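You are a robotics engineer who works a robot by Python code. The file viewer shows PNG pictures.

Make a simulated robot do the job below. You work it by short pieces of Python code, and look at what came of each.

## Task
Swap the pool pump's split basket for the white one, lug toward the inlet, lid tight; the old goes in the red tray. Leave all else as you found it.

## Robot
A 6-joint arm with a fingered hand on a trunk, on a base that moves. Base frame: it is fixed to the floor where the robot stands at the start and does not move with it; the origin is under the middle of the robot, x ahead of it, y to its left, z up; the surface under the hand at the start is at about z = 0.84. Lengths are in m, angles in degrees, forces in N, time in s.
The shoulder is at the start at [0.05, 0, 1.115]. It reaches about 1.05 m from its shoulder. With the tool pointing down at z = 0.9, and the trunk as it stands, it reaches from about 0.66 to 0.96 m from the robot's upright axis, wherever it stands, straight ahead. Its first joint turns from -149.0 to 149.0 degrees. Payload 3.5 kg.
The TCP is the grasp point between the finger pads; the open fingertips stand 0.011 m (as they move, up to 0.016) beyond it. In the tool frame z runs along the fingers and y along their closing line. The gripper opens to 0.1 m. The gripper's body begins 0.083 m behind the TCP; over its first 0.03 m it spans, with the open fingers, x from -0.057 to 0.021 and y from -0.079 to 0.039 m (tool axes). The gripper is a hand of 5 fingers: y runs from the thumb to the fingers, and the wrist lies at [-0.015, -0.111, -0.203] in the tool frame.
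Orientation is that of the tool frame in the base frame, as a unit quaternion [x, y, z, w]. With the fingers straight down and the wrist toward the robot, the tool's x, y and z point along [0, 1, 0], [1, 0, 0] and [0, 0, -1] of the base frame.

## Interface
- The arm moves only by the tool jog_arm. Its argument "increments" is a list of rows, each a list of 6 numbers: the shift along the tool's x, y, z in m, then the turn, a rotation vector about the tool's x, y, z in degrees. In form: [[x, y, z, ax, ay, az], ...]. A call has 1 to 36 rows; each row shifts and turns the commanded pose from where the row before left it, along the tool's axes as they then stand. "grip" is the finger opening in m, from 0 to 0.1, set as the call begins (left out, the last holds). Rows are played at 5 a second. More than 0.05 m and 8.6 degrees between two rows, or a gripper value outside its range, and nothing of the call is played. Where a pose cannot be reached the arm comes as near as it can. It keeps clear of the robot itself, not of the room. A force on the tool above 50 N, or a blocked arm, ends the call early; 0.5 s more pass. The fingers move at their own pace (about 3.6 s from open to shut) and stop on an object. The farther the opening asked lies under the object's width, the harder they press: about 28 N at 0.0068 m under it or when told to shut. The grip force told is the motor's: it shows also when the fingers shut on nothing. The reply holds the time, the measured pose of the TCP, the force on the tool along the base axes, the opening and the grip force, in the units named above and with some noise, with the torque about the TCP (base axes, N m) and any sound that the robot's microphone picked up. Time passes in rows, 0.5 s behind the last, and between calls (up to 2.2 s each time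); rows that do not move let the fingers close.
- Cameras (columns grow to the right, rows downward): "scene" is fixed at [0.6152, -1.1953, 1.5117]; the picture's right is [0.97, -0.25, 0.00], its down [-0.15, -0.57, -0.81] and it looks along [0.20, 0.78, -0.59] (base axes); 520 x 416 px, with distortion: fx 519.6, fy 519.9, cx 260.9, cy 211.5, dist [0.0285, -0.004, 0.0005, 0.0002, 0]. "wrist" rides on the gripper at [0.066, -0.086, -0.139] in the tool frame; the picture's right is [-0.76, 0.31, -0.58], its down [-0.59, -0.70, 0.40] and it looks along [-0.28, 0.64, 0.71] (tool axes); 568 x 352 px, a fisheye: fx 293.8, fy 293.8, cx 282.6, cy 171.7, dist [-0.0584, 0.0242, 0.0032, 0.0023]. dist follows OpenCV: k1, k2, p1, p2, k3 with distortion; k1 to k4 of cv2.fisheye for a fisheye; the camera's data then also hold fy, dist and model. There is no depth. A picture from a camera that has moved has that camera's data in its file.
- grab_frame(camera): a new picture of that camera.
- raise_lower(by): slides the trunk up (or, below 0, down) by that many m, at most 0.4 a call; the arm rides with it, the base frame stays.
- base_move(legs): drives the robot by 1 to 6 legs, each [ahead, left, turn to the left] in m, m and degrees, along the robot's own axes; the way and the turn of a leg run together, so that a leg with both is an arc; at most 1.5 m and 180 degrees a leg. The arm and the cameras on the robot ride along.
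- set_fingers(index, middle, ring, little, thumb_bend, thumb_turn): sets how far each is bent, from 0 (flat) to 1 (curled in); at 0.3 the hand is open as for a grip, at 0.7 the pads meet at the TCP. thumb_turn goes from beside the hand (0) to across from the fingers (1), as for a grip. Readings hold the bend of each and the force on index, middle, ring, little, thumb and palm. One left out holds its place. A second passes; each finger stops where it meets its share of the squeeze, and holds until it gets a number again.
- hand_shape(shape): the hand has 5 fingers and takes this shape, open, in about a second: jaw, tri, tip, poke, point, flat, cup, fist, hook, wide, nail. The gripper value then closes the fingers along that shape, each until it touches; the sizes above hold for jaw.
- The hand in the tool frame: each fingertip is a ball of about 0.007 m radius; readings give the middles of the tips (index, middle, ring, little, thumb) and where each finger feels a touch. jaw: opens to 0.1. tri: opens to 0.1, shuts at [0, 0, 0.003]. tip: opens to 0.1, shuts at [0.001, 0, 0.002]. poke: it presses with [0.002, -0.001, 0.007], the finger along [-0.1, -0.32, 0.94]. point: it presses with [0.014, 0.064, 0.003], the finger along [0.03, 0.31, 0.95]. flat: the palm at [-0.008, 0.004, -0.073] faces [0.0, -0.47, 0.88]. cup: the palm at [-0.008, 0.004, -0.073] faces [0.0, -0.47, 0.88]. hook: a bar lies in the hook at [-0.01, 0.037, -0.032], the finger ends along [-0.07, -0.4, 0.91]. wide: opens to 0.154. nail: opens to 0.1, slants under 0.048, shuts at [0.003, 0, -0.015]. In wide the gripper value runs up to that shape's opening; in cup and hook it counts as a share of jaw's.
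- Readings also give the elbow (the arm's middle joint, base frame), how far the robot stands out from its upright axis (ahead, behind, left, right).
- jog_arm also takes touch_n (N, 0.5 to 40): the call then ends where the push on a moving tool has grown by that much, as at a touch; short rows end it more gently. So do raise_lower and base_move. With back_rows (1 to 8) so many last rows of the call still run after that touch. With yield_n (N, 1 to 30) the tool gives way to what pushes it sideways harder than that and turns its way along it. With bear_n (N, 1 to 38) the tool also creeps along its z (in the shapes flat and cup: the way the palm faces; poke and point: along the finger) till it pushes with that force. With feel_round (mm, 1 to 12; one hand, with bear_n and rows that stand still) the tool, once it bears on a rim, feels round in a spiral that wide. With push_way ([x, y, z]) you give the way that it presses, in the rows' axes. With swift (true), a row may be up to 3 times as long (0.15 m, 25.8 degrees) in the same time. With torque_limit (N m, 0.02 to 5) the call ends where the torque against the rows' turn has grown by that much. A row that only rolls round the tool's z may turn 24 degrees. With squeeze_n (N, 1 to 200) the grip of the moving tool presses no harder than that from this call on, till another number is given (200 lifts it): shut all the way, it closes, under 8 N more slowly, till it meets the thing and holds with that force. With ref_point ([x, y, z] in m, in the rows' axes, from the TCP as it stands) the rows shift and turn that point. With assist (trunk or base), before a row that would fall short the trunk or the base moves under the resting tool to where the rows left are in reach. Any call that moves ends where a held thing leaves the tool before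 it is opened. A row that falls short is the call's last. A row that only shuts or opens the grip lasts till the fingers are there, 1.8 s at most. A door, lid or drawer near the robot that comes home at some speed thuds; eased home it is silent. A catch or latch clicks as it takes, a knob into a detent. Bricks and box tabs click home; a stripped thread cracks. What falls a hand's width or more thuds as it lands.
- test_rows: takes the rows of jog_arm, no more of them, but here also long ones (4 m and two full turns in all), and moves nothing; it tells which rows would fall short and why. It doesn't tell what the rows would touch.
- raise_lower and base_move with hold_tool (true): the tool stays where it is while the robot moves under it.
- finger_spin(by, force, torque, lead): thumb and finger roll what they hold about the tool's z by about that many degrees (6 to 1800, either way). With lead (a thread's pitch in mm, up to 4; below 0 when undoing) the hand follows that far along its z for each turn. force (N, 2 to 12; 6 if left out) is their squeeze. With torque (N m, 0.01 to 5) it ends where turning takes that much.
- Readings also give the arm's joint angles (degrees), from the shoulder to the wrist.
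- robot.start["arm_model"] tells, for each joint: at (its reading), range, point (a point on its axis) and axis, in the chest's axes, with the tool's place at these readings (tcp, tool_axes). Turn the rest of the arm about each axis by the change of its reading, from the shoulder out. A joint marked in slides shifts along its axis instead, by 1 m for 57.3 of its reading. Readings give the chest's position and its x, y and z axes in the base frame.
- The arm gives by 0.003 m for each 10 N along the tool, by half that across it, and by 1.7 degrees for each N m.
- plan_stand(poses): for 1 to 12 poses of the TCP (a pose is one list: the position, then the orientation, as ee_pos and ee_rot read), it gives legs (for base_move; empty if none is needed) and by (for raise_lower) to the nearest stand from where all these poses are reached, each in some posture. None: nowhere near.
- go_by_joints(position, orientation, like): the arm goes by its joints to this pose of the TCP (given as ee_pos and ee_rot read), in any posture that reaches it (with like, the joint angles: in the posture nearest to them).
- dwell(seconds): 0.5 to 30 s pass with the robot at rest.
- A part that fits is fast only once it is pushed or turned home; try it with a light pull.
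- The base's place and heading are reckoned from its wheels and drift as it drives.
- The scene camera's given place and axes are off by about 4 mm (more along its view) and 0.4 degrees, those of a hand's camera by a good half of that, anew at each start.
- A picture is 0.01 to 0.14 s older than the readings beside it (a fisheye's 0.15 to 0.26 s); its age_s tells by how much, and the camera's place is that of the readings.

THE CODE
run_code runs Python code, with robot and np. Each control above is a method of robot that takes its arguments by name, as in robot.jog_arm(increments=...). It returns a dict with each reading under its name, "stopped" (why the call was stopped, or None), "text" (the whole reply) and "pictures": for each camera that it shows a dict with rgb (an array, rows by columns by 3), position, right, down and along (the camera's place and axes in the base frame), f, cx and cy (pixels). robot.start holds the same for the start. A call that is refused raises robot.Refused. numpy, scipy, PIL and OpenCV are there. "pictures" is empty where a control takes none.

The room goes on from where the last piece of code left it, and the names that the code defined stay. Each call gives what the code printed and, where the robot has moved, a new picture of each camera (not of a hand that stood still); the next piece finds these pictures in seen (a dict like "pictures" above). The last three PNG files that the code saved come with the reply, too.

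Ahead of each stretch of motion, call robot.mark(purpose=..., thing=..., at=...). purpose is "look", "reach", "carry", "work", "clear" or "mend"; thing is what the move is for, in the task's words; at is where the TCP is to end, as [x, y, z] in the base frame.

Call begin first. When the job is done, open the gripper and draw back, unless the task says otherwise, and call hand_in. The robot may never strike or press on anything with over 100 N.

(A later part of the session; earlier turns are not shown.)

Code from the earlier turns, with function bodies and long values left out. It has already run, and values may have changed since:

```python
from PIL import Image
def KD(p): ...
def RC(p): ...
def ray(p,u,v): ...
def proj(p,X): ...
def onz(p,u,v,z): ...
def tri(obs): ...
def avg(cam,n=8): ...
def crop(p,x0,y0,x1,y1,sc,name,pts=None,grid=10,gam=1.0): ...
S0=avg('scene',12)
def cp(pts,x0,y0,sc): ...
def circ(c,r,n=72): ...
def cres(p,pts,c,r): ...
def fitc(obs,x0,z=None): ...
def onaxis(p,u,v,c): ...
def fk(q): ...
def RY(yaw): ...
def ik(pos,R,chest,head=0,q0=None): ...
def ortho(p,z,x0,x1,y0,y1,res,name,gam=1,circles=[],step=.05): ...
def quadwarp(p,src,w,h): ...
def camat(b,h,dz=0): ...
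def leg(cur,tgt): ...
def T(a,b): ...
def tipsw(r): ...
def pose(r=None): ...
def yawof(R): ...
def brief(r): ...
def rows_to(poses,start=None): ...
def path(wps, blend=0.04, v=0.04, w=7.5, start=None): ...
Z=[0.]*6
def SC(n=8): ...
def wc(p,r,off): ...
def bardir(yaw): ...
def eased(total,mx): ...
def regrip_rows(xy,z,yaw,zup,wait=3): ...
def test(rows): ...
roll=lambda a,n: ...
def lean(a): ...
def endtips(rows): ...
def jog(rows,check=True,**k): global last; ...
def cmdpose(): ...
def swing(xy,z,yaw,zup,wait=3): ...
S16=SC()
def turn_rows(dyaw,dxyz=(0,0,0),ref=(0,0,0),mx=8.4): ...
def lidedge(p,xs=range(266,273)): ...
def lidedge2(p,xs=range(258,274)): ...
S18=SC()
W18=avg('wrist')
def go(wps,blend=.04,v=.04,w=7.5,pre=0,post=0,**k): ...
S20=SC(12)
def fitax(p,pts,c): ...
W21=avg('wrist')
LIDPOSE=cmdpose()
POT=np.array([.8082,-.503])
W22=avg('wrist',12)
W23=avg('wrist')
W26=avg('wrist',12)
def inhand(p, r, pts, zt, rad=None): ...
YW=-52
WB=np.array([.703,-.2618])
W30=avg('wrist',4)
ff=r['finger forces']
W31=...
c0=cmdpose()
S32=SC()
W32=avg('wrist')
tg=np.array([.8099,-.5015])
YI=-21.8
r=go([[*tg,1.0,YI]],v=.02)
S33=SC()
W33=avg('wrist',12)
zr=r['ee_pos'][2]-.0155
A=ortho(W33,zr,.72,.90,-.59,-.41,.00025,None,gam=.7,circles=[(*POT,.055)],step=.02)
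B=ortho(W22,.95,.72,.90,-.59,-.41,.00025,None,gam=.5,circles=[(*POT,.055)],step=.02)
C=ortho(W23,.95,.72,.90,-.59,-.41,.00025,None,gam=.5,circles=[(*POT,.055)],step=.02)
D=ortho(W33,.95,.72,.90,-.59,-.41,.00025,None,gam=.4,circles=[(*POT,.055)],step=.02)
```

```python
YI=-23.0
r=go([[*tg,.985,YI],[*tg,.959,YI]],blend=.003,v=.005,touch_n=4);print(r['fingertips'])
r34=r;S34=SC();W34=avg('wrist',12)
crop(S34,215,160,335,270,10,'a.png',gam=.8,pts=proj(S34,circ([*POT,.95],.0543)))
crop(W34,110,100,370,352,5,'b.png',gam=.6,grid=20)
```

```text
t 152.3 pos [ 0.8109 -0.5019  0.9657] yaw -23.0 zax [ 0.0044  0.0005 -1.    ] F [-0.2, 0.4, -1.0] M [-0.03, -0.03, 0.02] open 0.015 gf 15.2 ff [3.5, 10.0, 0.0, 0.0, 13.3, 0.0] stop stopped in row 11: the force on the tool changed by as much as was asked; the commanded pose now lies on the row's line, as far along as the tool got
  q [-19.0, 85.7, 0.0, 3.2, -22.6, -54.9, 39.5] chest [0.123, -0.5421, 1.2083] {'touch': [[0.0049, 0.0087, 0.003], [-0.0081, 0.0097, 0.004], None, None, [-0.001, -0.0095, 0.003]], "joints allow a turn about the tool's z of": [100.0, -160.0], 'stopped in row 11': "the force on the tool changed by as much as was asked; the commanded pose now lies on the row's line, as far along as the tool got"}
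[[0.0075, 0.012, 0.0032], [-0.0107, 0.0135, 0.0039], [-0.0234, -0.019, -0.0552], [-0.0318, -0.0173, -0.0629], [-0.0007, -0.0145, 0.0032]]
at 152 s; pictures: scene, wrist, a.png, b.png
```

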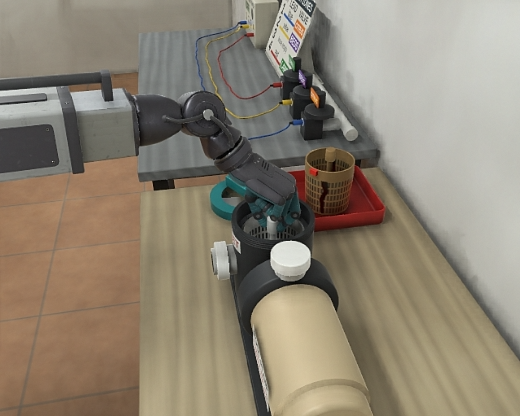

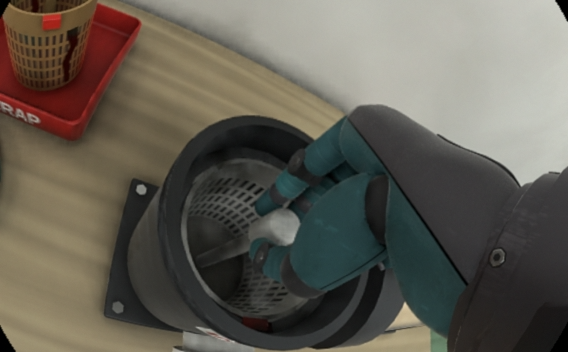

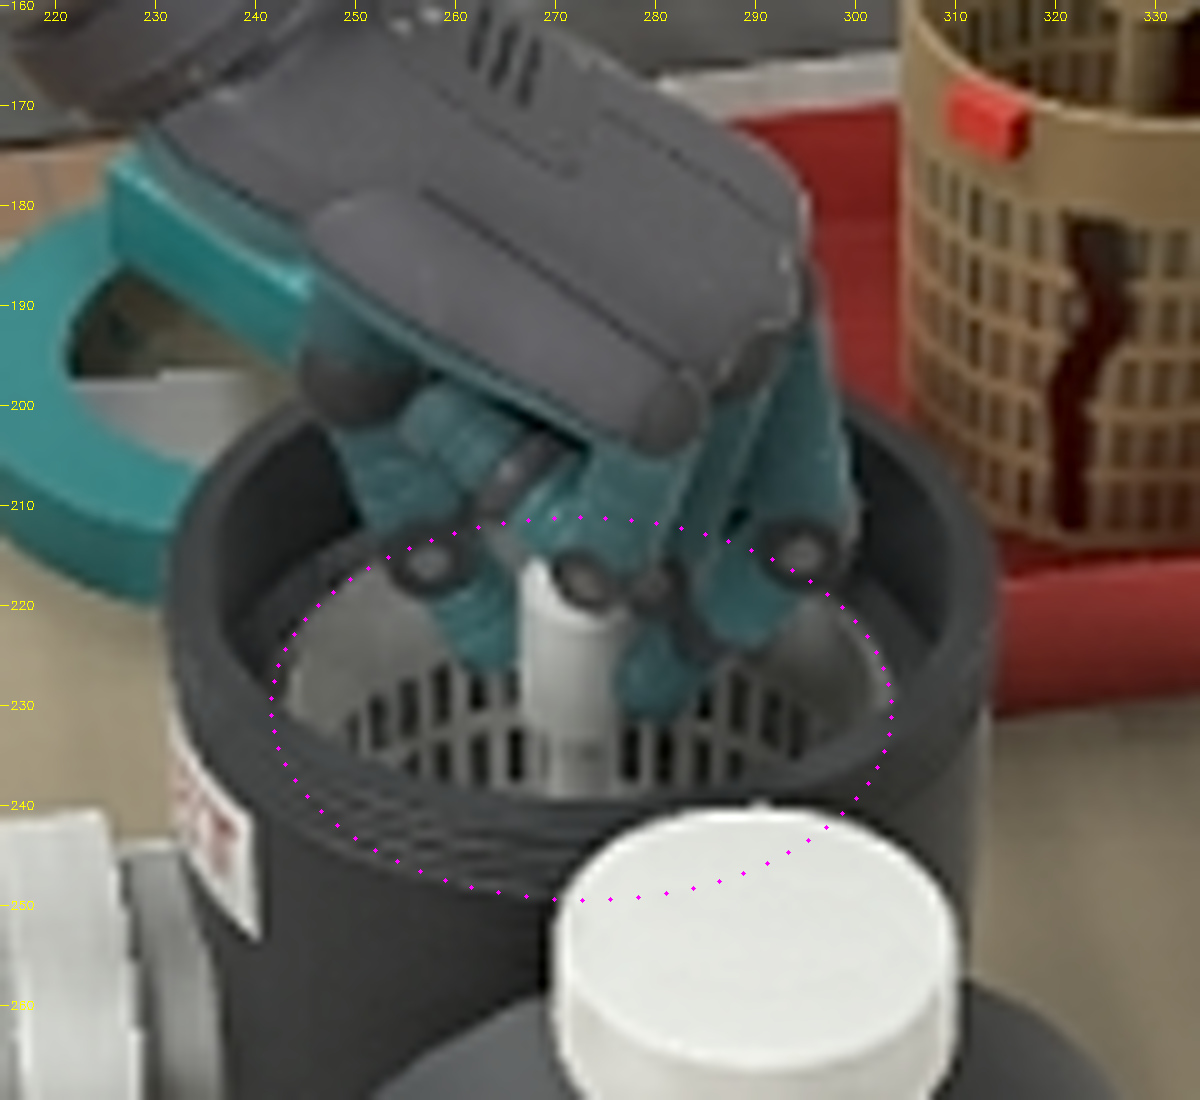

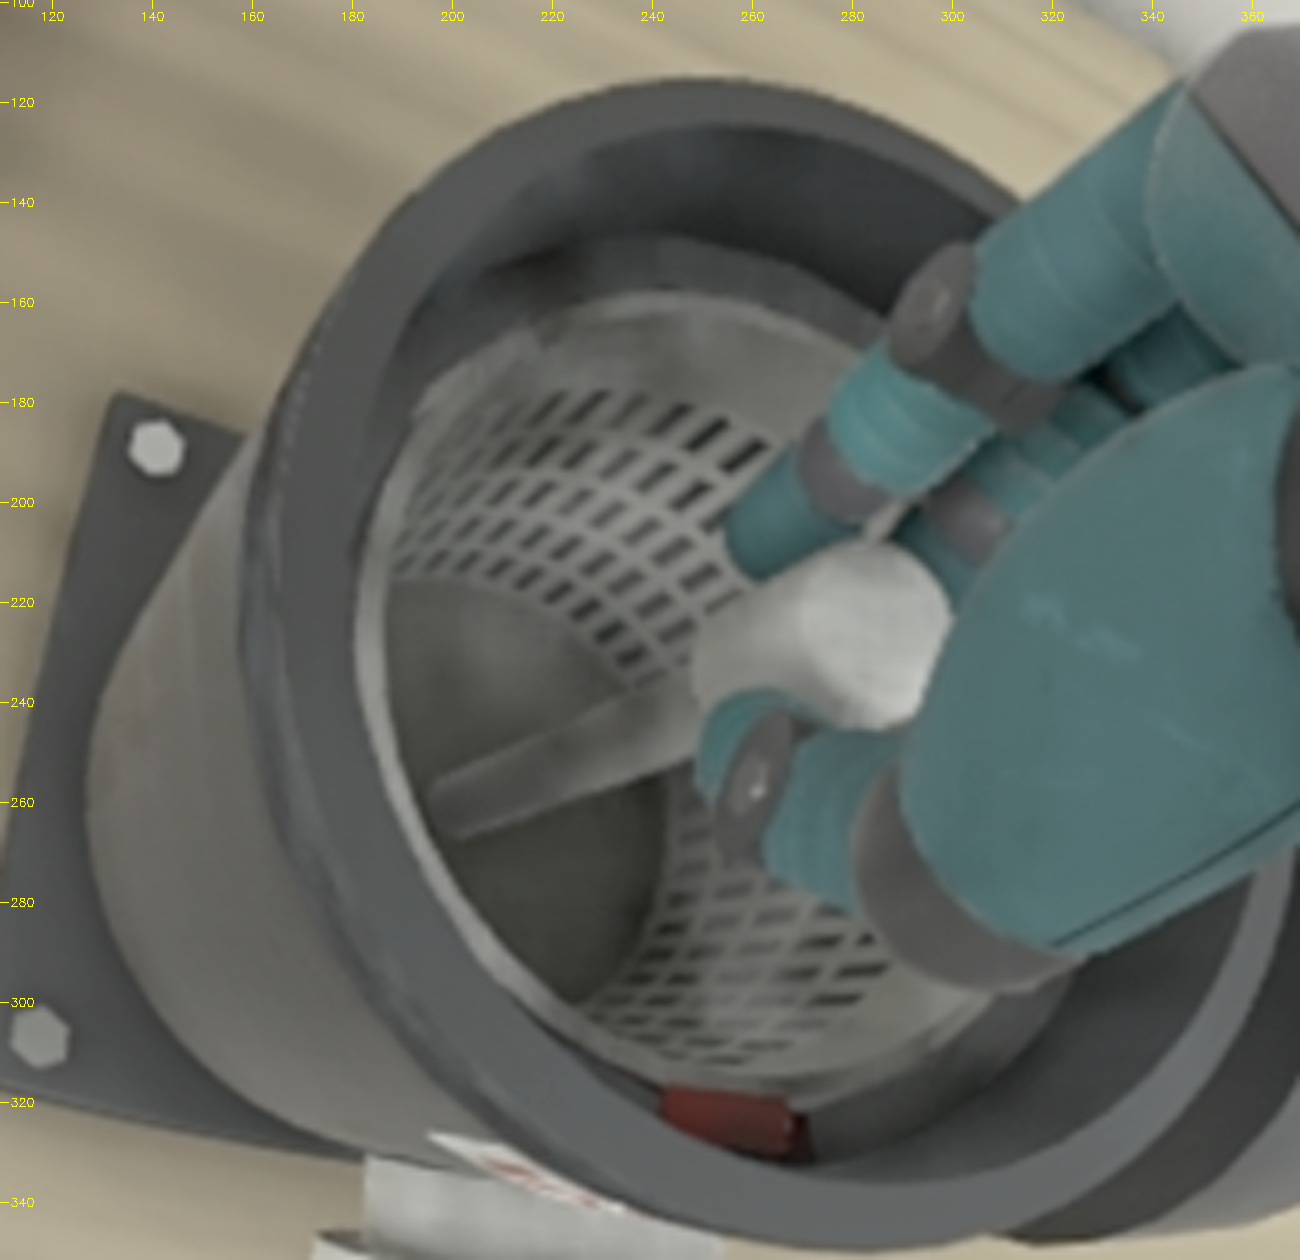

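```python
robot.mark(purpose='clear',thing='white basket',at=[*map(float,tg),1.015])
r=jog([[0,0,.0005,0,0,0],Z],grip=.038)
r=go([[*tg,1.016,-23]],v=.02)
r35=r;S35=SC(12);W35=avg('wrist',12)
crop(S35,220,180,325,260,7,'a1.png',gam=.7);crop(S20,220,180,325,260,7,'a2.png',gam=.7)
Image.fromarray(np.hstack([np.array(Image.open('a1.png')),np.array(Image.open('a2.png'))])).save('a.png')
A=ortho(W35,.95,.72,.90,-.59,-.41,.00025,None,gam=.6,circles=[(*POT,.055)],step=.02)
Image.fromarray(np.hstack([A,B])).save('b.png')
ims=[ortho(p,.847,.72,.93,-.30,-.09,.0004,None,circles=[(*LIDPOSE[0][:2],.06)],gam=.7) for p in(W21,W26,W31)]
Image.fromarray(np.hstack(ims)).save('c.png');print(LIDPOSE[0],yawof(LIDPOSE[1]))
```

```text
t 154.4 pos [ 0.8089 -0.5013  0.9652] yaw -23.0 zax [ 0.0044  0.0005 -1.    ] F [0.8, -0.2, 0.1] M [0.01, 0.01, 0.01] open 0.0383 gf 0.0 ff [0.0, 0.0, 0.1, 0.0, 0.0, 0.0] stop None
  q [-19.0, 85.6, 0.0, 3.2, -22.7, -54.9, 39.5] chest [0.123, -0.5421, 1.2083] {"joints allow a turn about the tool's z of": [100.0, -160.0]}
t 156.5 pos [ 0.8092 -0.5017  1.0165] yaw -23.0 zax [ 0.0044  0.0005 -1.    ] F [0.7, 0.2, -0.5] M [-0.01, -0.01, -0.01] open 0.0383 gf 0.0 ff [0.0, 0.0, 0.0, 0.0, 0.0, 0.1] stop None
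  q [-19.0, 91.1, 0.0, 3.1, -21.4, -59.9, 37.1] chest [0.123, -0.5421, 1.2083] {"joints allow a turn about the tool's z of": [90.0, -150.0]}
[ 0.8244 -0.1981  0.8372] 28.04147251363382
at 157 s; pictures: scene, wrist, a.png, b.png, c.png
```

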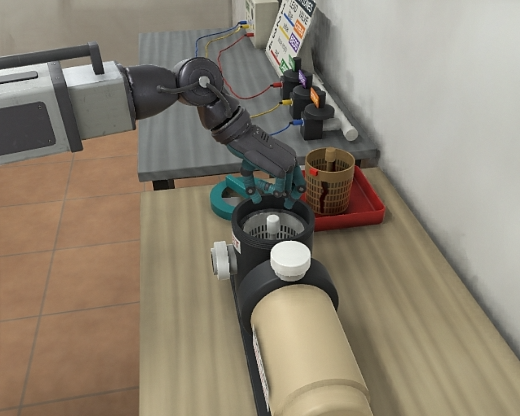

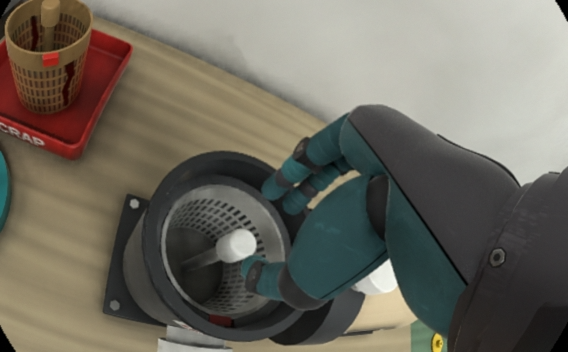

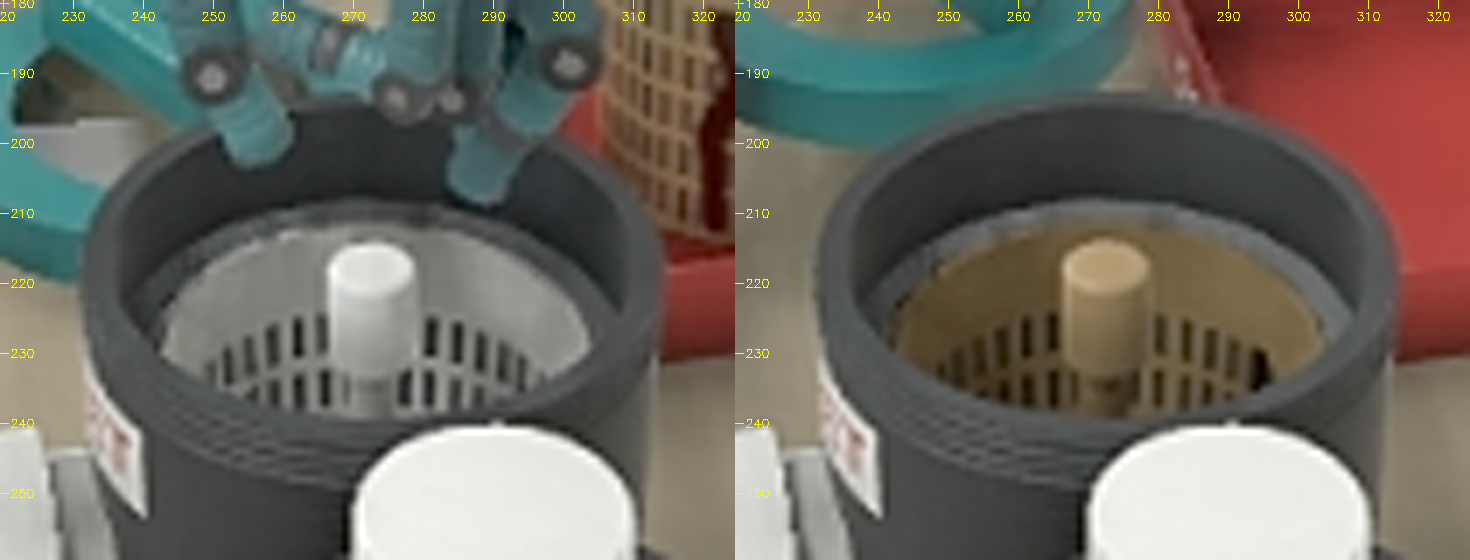

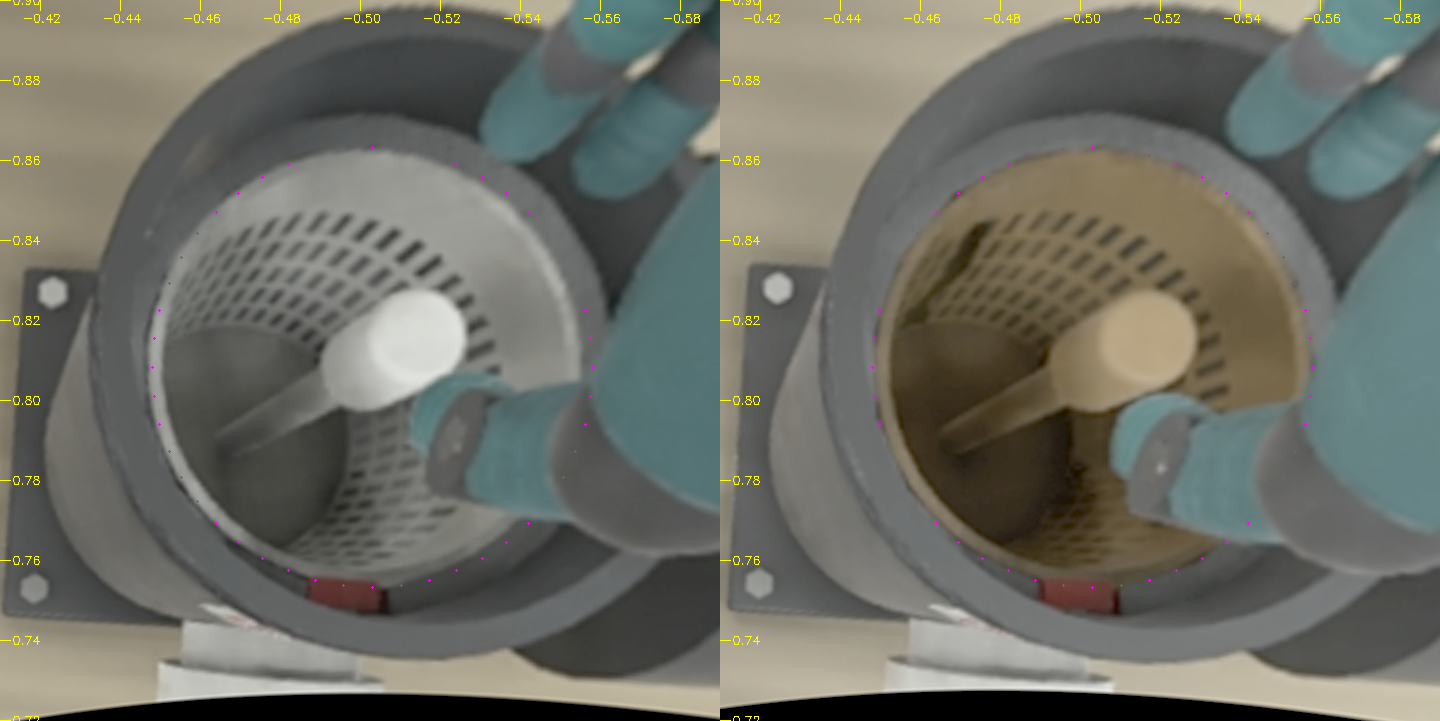

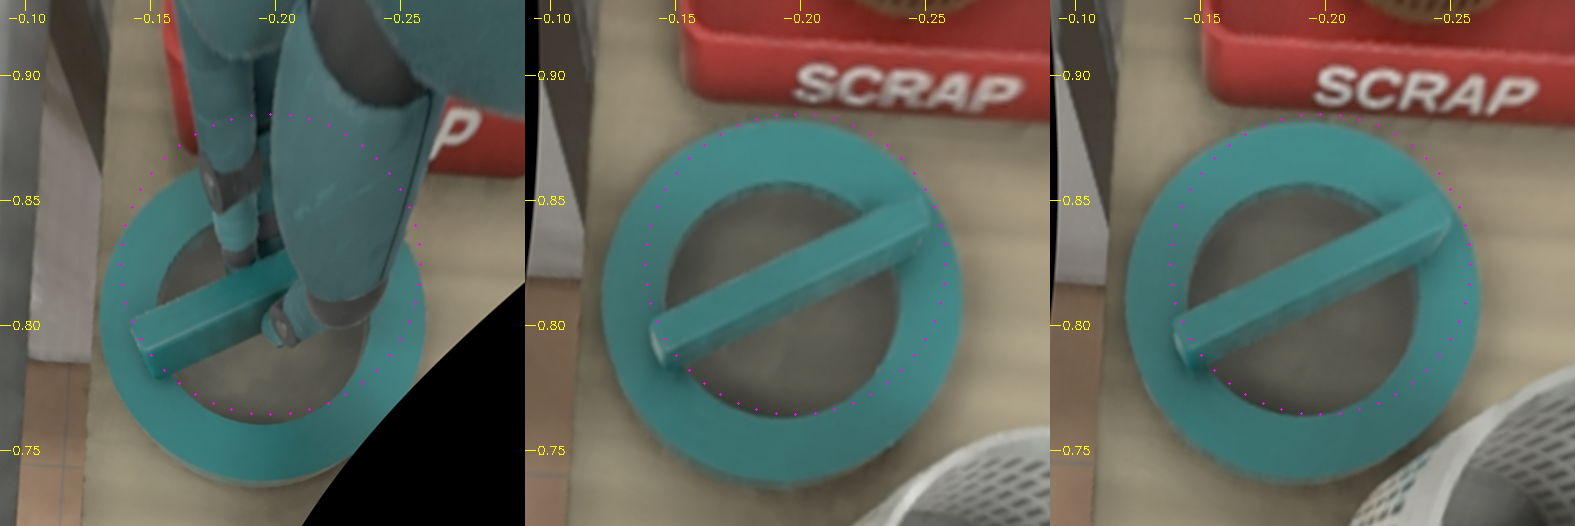

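```python
LG=np.array([.824,-.1975])
robot.mark(purpose='reach',thing='pool pump lid',at=[*map(float,LG),.8365])
last=robot.hand_shape(shape='jaw')
r=go([[.815,-.38,1.035,0],[*LG,1.0,24],[*LG,.875,25.5],[*LG,.8368,25.5]],blend=.07,v=.034,grip=.036,squeeze_n=200)
assert r['stopped'] is None and np.linalg.norm(r['ft_force'])<4
r=jog([Z]*4,grip=0.0);print(r['fingertips'])
r36=r;W36=avg('wrist')
crop(W36,110,100,370,352,5,'b.png',gam=.7,grid=20)
```

```text
t 161.3 pos [ 0.8239 -0.1985  0.8384] yaw 25.3 zax [ 0.0017 -0.0011 -1.    ] F [-0.4, -0.4, 0.3] M [0.0, 0.01, -0.03] open 0.0357 gf 0.0 ff [0.0, 0.1, 0.0, 0.0, 0.0, 0.0] stop None
  q [-38.1, 75.0, 0.0, 9.8, -2.2, -38.1, 3.6] chest [0.1236, -0.5415, 1.2075] {"joints allow a turn about the tool's z of": [120.0, -110.0]}
t 163.4 pos [ 0.8242 -0.1986  0.8384] yaw 25.3 zax [ 0.0017 -0.0011 -1.    ] F [-0.8, -0.3, 0.1] M [0.02, 0.04, -0.05] open 0.0069 gf 27.5 ff [18.5, 6.0, 2.0, 1.5, 27.5, 0.1] stop None
  q [-38.1, 75.0, 0.0, 9.8, -2.1, -38.1, 3.5] chest [0.1237, -0.5415, 1.2075] {'mean force': [0.07, 0.2, 0.07], 'touch': [[0.008, 0.0078, 0.0028], [-0.01, 0.0061, 0.0033], [-0.0272, 0.0043, 0.0002], [-0.0424, 0.0035, -0.0112], [0.0022, -0.0093, 0.0029]], "joints allow a turn about the tool's z of": [120.0, -110.0]}
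[[0.0083, 0.0124, 0.0034], [-0.0104, 0.0105, 0.0031], [-0.0289, 0.0095, -0.0007], [-0.0417, 0.0081, -0.013], [0.0018, -0.0127, 0.002]]
at 163 s; pictures: scene, wrist, b.png
```

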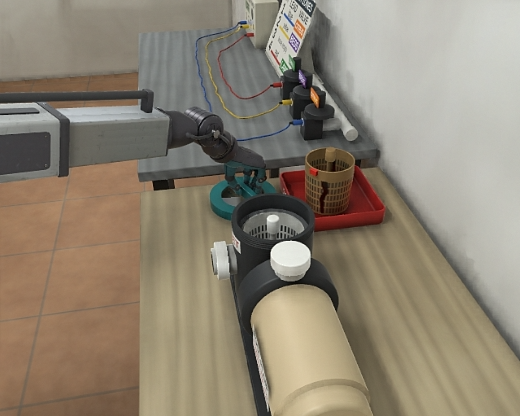

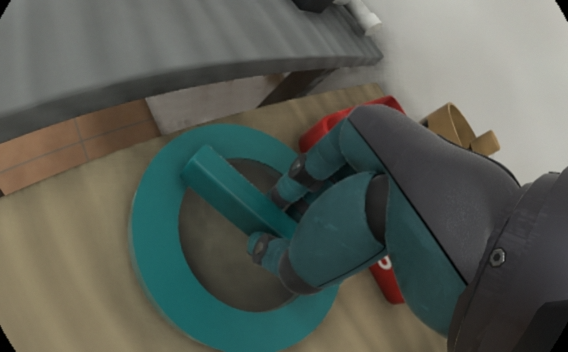

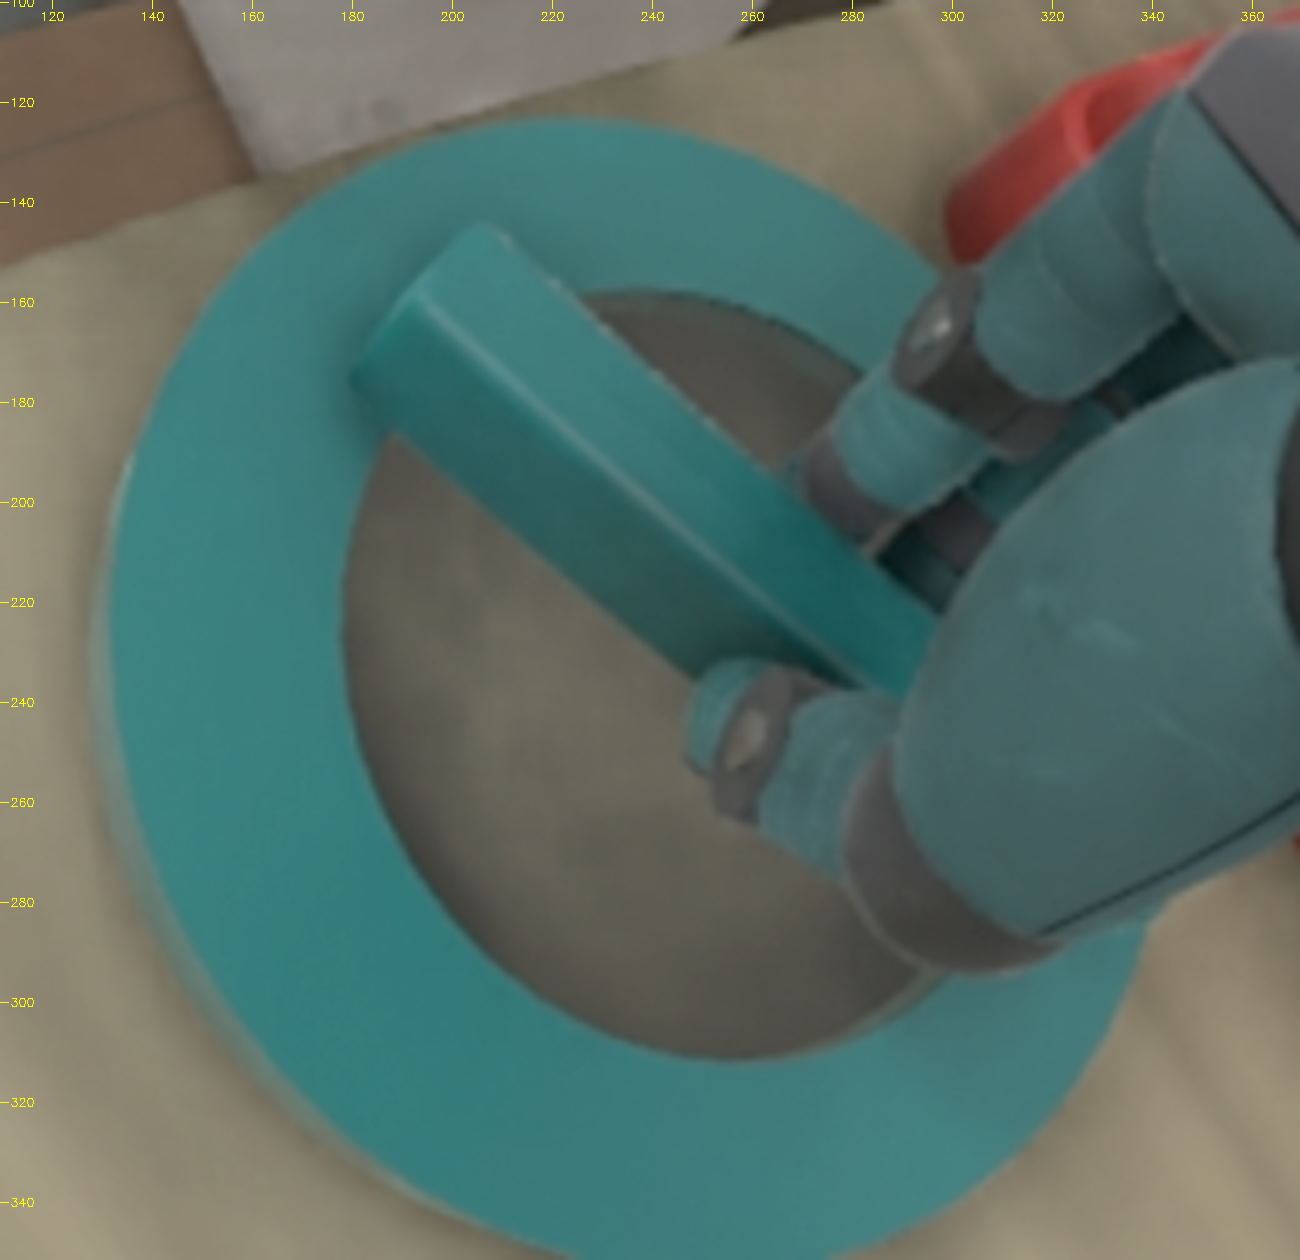

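```python
c0=cmdpose();YL=120
tg=POT-.001*RY(YL)[:2,0]+.001*RY(YL)[:2,1]
def lidpath(L):
    ps=path([[*c0[0][:2],1.03,62],[.815,-.37,1.055,108],[*tg,1.045,YL],[*tg,1.028,YL]],blend=.06,v=.026,w=7,start=c0)
    out=[]
    for p,R in ps:
        rel=yawof(R)-np.degrees(np.arctan2(p[1]+.551,p[0]-.172))
        out.append((p,lean(np.interp(rel,[35,70,103,115],[0,L,L,0]))@R))
    return out
for L in(0,2,3,4,5,6):
    rows=rows_to(lidpath(L),c0);print(L,len(rows),test(rows)[:200],np.linalg.norm(np.array(rows)[:,3:],axis=1).max())
for p,R in lidpath(4): print(p,round(yawof(R),1),round(np.degrees(R[0,2]),1))
```

```text
0 22 would fall short: row 14, 15, 16, 17, 18, 19, 20, 21 (row 14: the arm would meet the robot's body; short by 0.026 m and 6.0 degrees; another posture of the arm reaches the last pose; with assist the r 6.693937528952427
2 22 would fall short: row 15, 16, 17, 18, 19, 20 (row 15: the arm would meet the robot's body; short by 0.022 m and 4.0 degrees; another posture of the arm reaches the last pose; with assist the robot loo 6.7098907727411685
3 22 every row is in reach 6.729779146236696
4 22 every row is in reach 6.7575245320117885
5 22 every row is in reach 6.793030657341755
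6 22 every row is in reach 6.836176598645501
[ 0.8243 -0.1972  0.8449] 27.1 0.0
[ 0.8243 -0.1972  0.8614] 30.2 0.0
[ 0.8243 -0.1972  0.8863] 34.9 0.0
[ 0.8243 -0.1972  0.9112] 39.6 0.0
[ 0.8243 -0.1972  0.936 ] 44.3 0.0
[ 0.8243 -0.1972  0.9609] 49.0 0.0
[ 0.8242 -0.1984  0.9857] 53.9 0.0
[ 0.8238 -0.2062  1.0089] 60.2 0.0
[ 0.823  -0.2212  1.0255] 66.9 0.6
[ 0.8219 -0.2415  1.0353] 73.6 1.5
[ 0.8206 -0.2655  1.0399] 80.2 2.4
[ 0.8193 -0.2901  1.0434] 86.7 3.4
[ 0.818  -0.3147  1.047 ] 93.3 4.0
[ 0.8167 -0.3394  1.0498] 99.2 4.0
[ 0.8154 -0.3641  1.0515] 104.3 4.0
[ 0.8141 -0.389   1.052 ] 108.5 4.0
[ 0.8129 -0.4138  1.0514] 111.7 4.0
[ 0.8116 -0.4386  1.0498] 114.2 3.6
[ 0.8104 -0.4633  1.0476] 116.5 2.1
[ 0.8092 -0.4878  1.0438] 118.7 0.6
[ 0.8086 -0.5016  1.0363] 120.0 0.0
[ 0.8086 -0.5016  1.028 ] 120.0 0.0
at 163 s; pictures: scene, wrist
```

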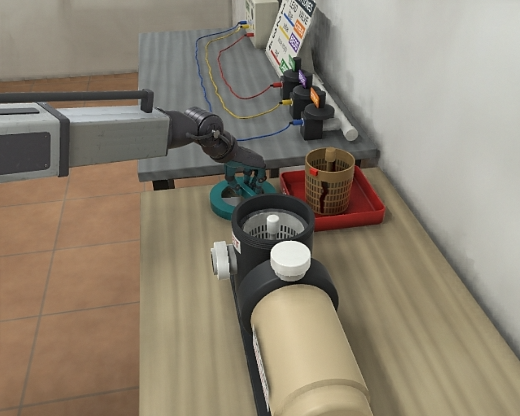

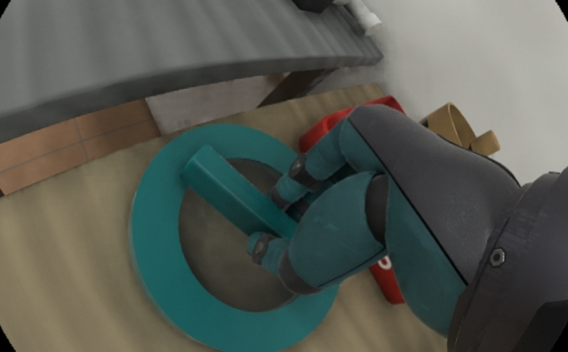

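```python
robot.mark(purpose='carry',thing='pool pump lid',at=[*map(float,tg),1.011])
r=jog(rows_to(lidpath(4),c0));print(r['fingertips'])
r37=r;S37=SC(12);W37=avg('wrist')
zl=r['ee_pos'][2]-.0145
crop(S37,215,150,335,270,10,'a.png',gam=.7,pts=np.r_[proj(S37,circ([*POT,zl],.08)),proj(S37,circ([*POT,zl],.052))])
crop(W37,110,100,370,352,5,'b.png',gam=.6,grid=20,pts=np.r_[proj(W37,circ([*POT,zl],.08)),proj(W37,circ([*POT,.976],.0105,16))])
crop(W18,110,100,370,352,5,'c.png',gam=.6,grid=20,pts=np.r_[proj(W18,circ([*POT,.9953],.08)),proj(W18,circ([*POT,.976],.0105,16))])
```

```text
t 168.3 pos [ 0.8101 -0.5019  1.0276] yaw 120.1 zax [-0.0019 -0.0005 -1.    ] F [0.2, 0.1, -2.2] M [-0.04, 0.0, -0.02] open 0.0053 gf 27.8 ff [19.3, 5.8, 1.8, 1.6, 28.6, 0.0] stop None
  q [-7.3, 91.9, 0.0, 13.0, 32.5, -110.9, -116.5] chest [0.1226, -0.5417, 1.2076] {'touch': [[0.0075, 0.0067, 0.0035], [-0.0115, 0.006, 0.0042], [-0.0254, 0.0056, -0.0003], [-0.0413, 0.0032, -0.0109], [0.0006, -0.0089, 0.0032]], "joints allow a turn about the tool's z of": [20.0, -10.0]}
[[0.0067, 0.0109, 0.0031], [-0.0108, 0.0112, 0.0035], [-0.0274, 0.01, -0.0009], [-0.0417, 0.0081, -0.013], [0.0007, -0.0137, 0.0021]]
at 168 s; pictures: scene, wrist, a.png, b.png, c.png
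```

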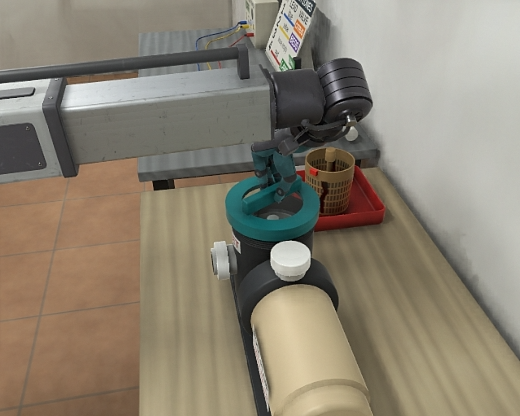

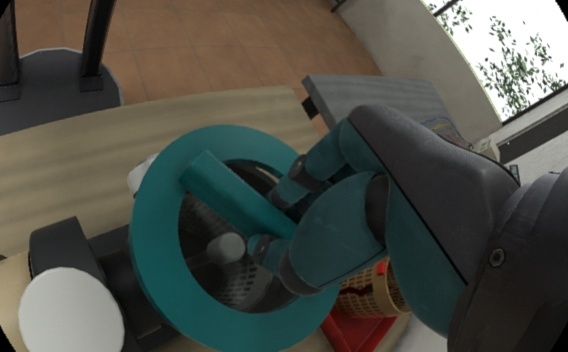

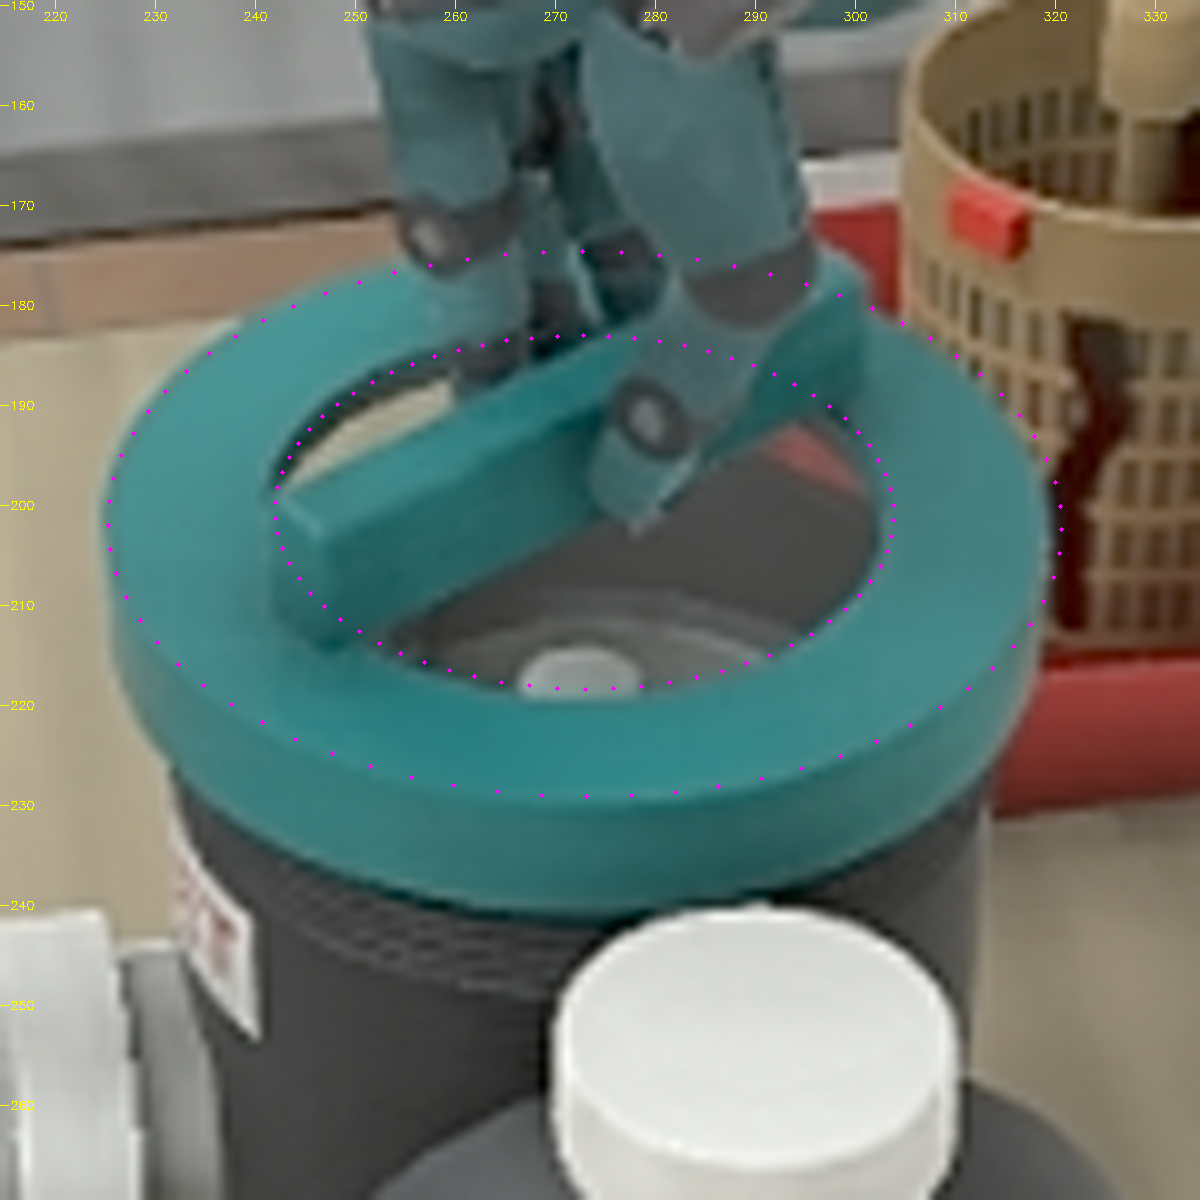

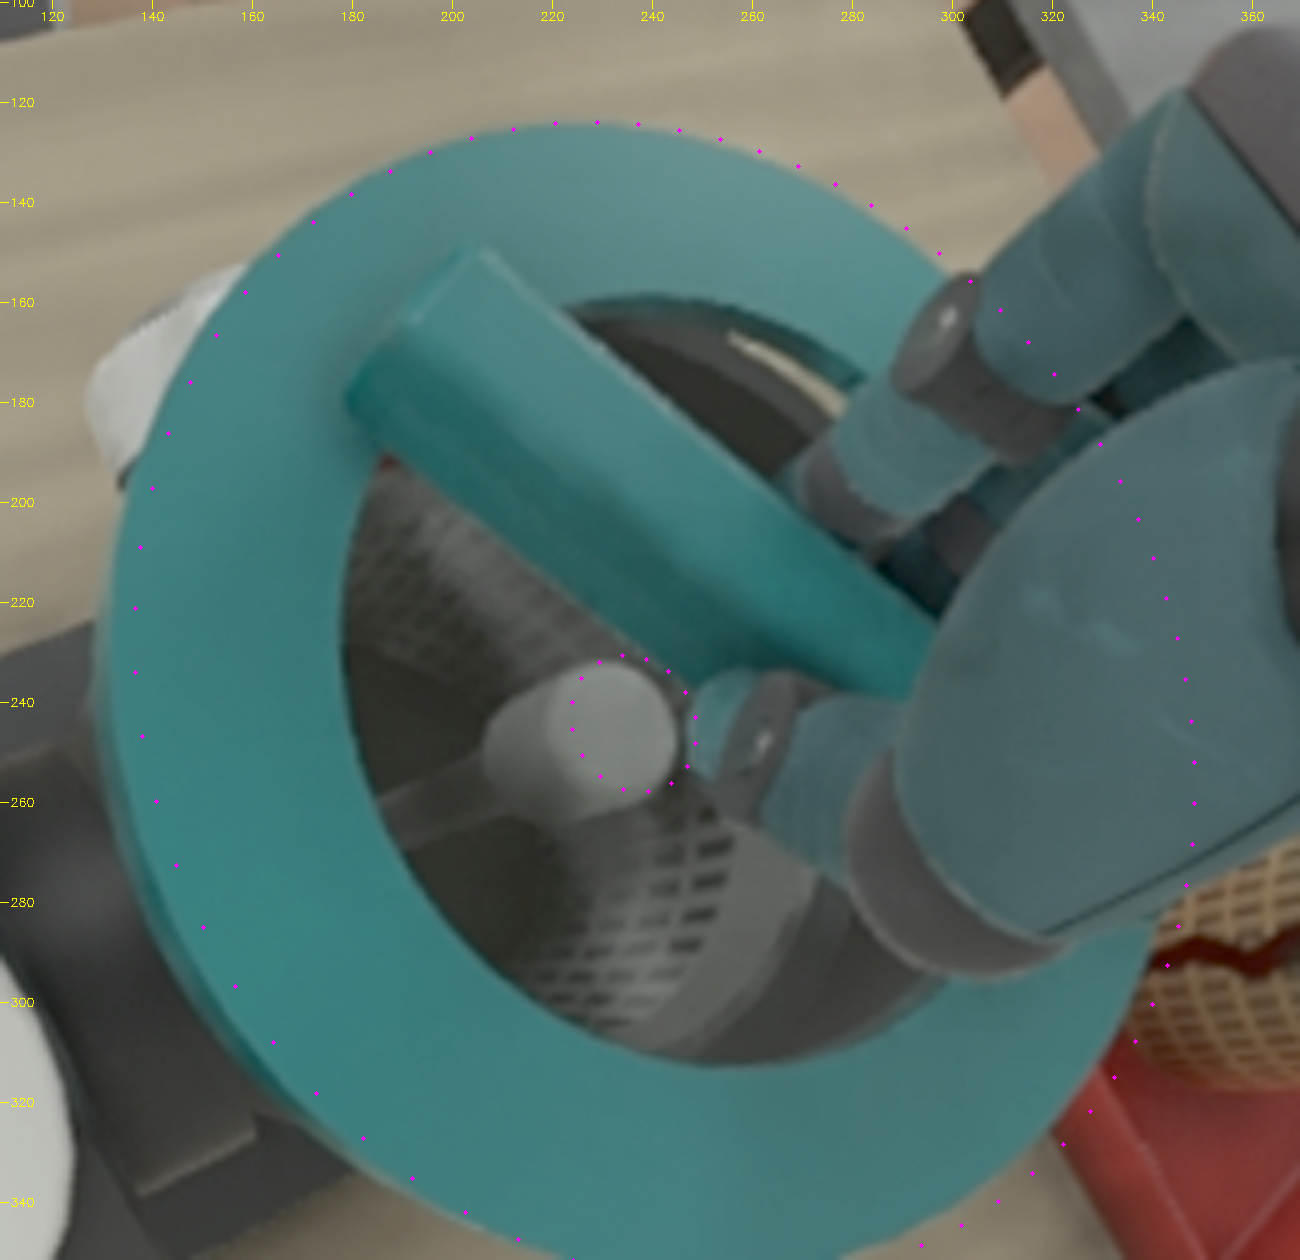

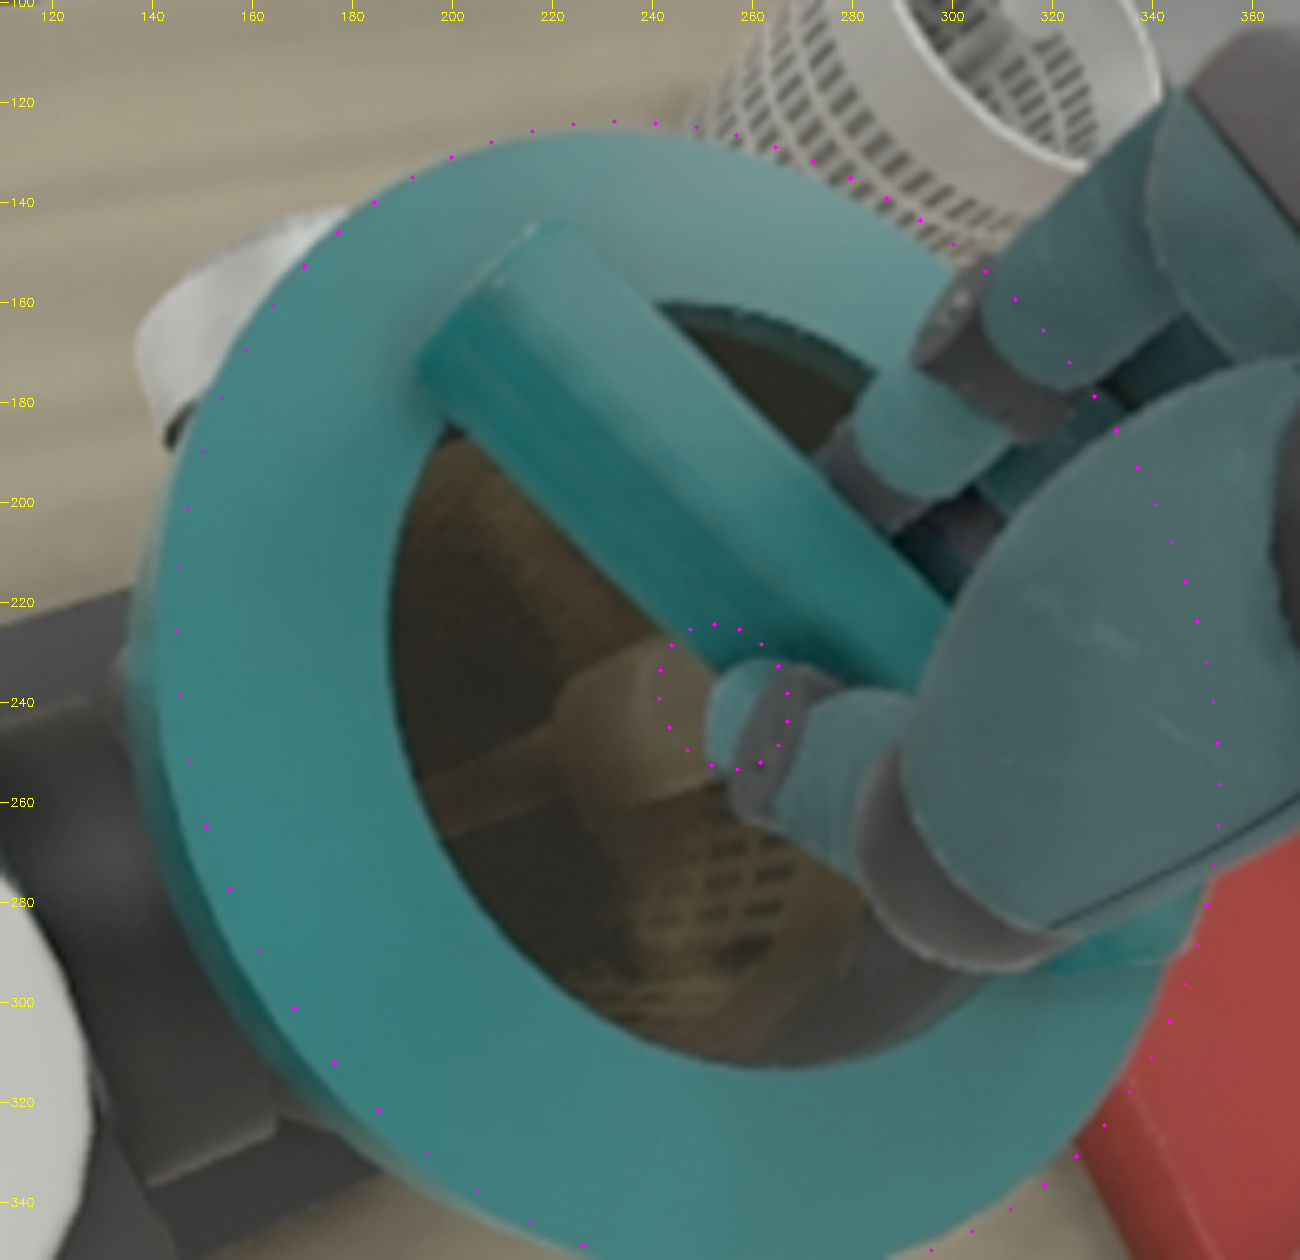

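```python
tg2=tg+np.array([.0006,.0003])
r=go([[*tg2,1.002,YL]],v=.004,touch_n=6);print(r['fingertips'])
r38=r;S38=SC(12);W38=avg('wrist')
print(lidedge(S0)-lidedge(S38),lidedge2(S0)-lidedge2(S38),lidedge2(S0)-lidedge2(S18),cmdpose()[0])
crop(S38,215,160,335,270,10,'a.png',gam=.7,pts=np.r_[proj(S16,circ([.809,-.5025,.987],.08))])
```

```text
t 170.3 pos [ 0.81   -0.5017  1.0118] yaw 120.0 zax [-0.0014 -0.0024 -1.    ] F [1.4, -0.1, -0.4] M [-0.07, 0.0, -0.05] open 0.0051 gf 27.8 ff [19.4, 5.8, 1.4, 1.7, 29.4, 0.2] stop stopped in row 8: the force on the tool changed by as much as was asked; the commanded pose now lies on the row's line, as far along as the tool got
  q [-7.3, 90.5, 0.0, 13.0, 32.2, -109.7, -117.2] chest [0.1227, -0.5418, 1.2076] {'touch': [[0.0066, 0.0074, 0.0022], [-0.0114, 0.0065, 0.0039], [-0.0267, 0.0045, -0.0008], [-0.0421, 0.003, -0.0119], [-0.0002, -0.0082, 0.003]], "joints allow a turn about the tool's z of": [240.0, -10.0], 'stopped in row 8': "the force on the tool changed by as much as was asked; the commanded pose now lies on the row's line, as far along as the tool got"}
[[0.0067, 0.0109, 0.0031], [-0.0108, 0.0112, 0.0035], [-0.0274, 0.01, -0.0009], [-0.0417, 0.0081, -0.013], [0.0, -0.0138, 0.004]]
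3.240430412817716 3.768933443744828 3.3671874147988774 [ 0.8094 -0.5013  1.0107]
at 170 s; pictures: scene, wrist, a.png
```

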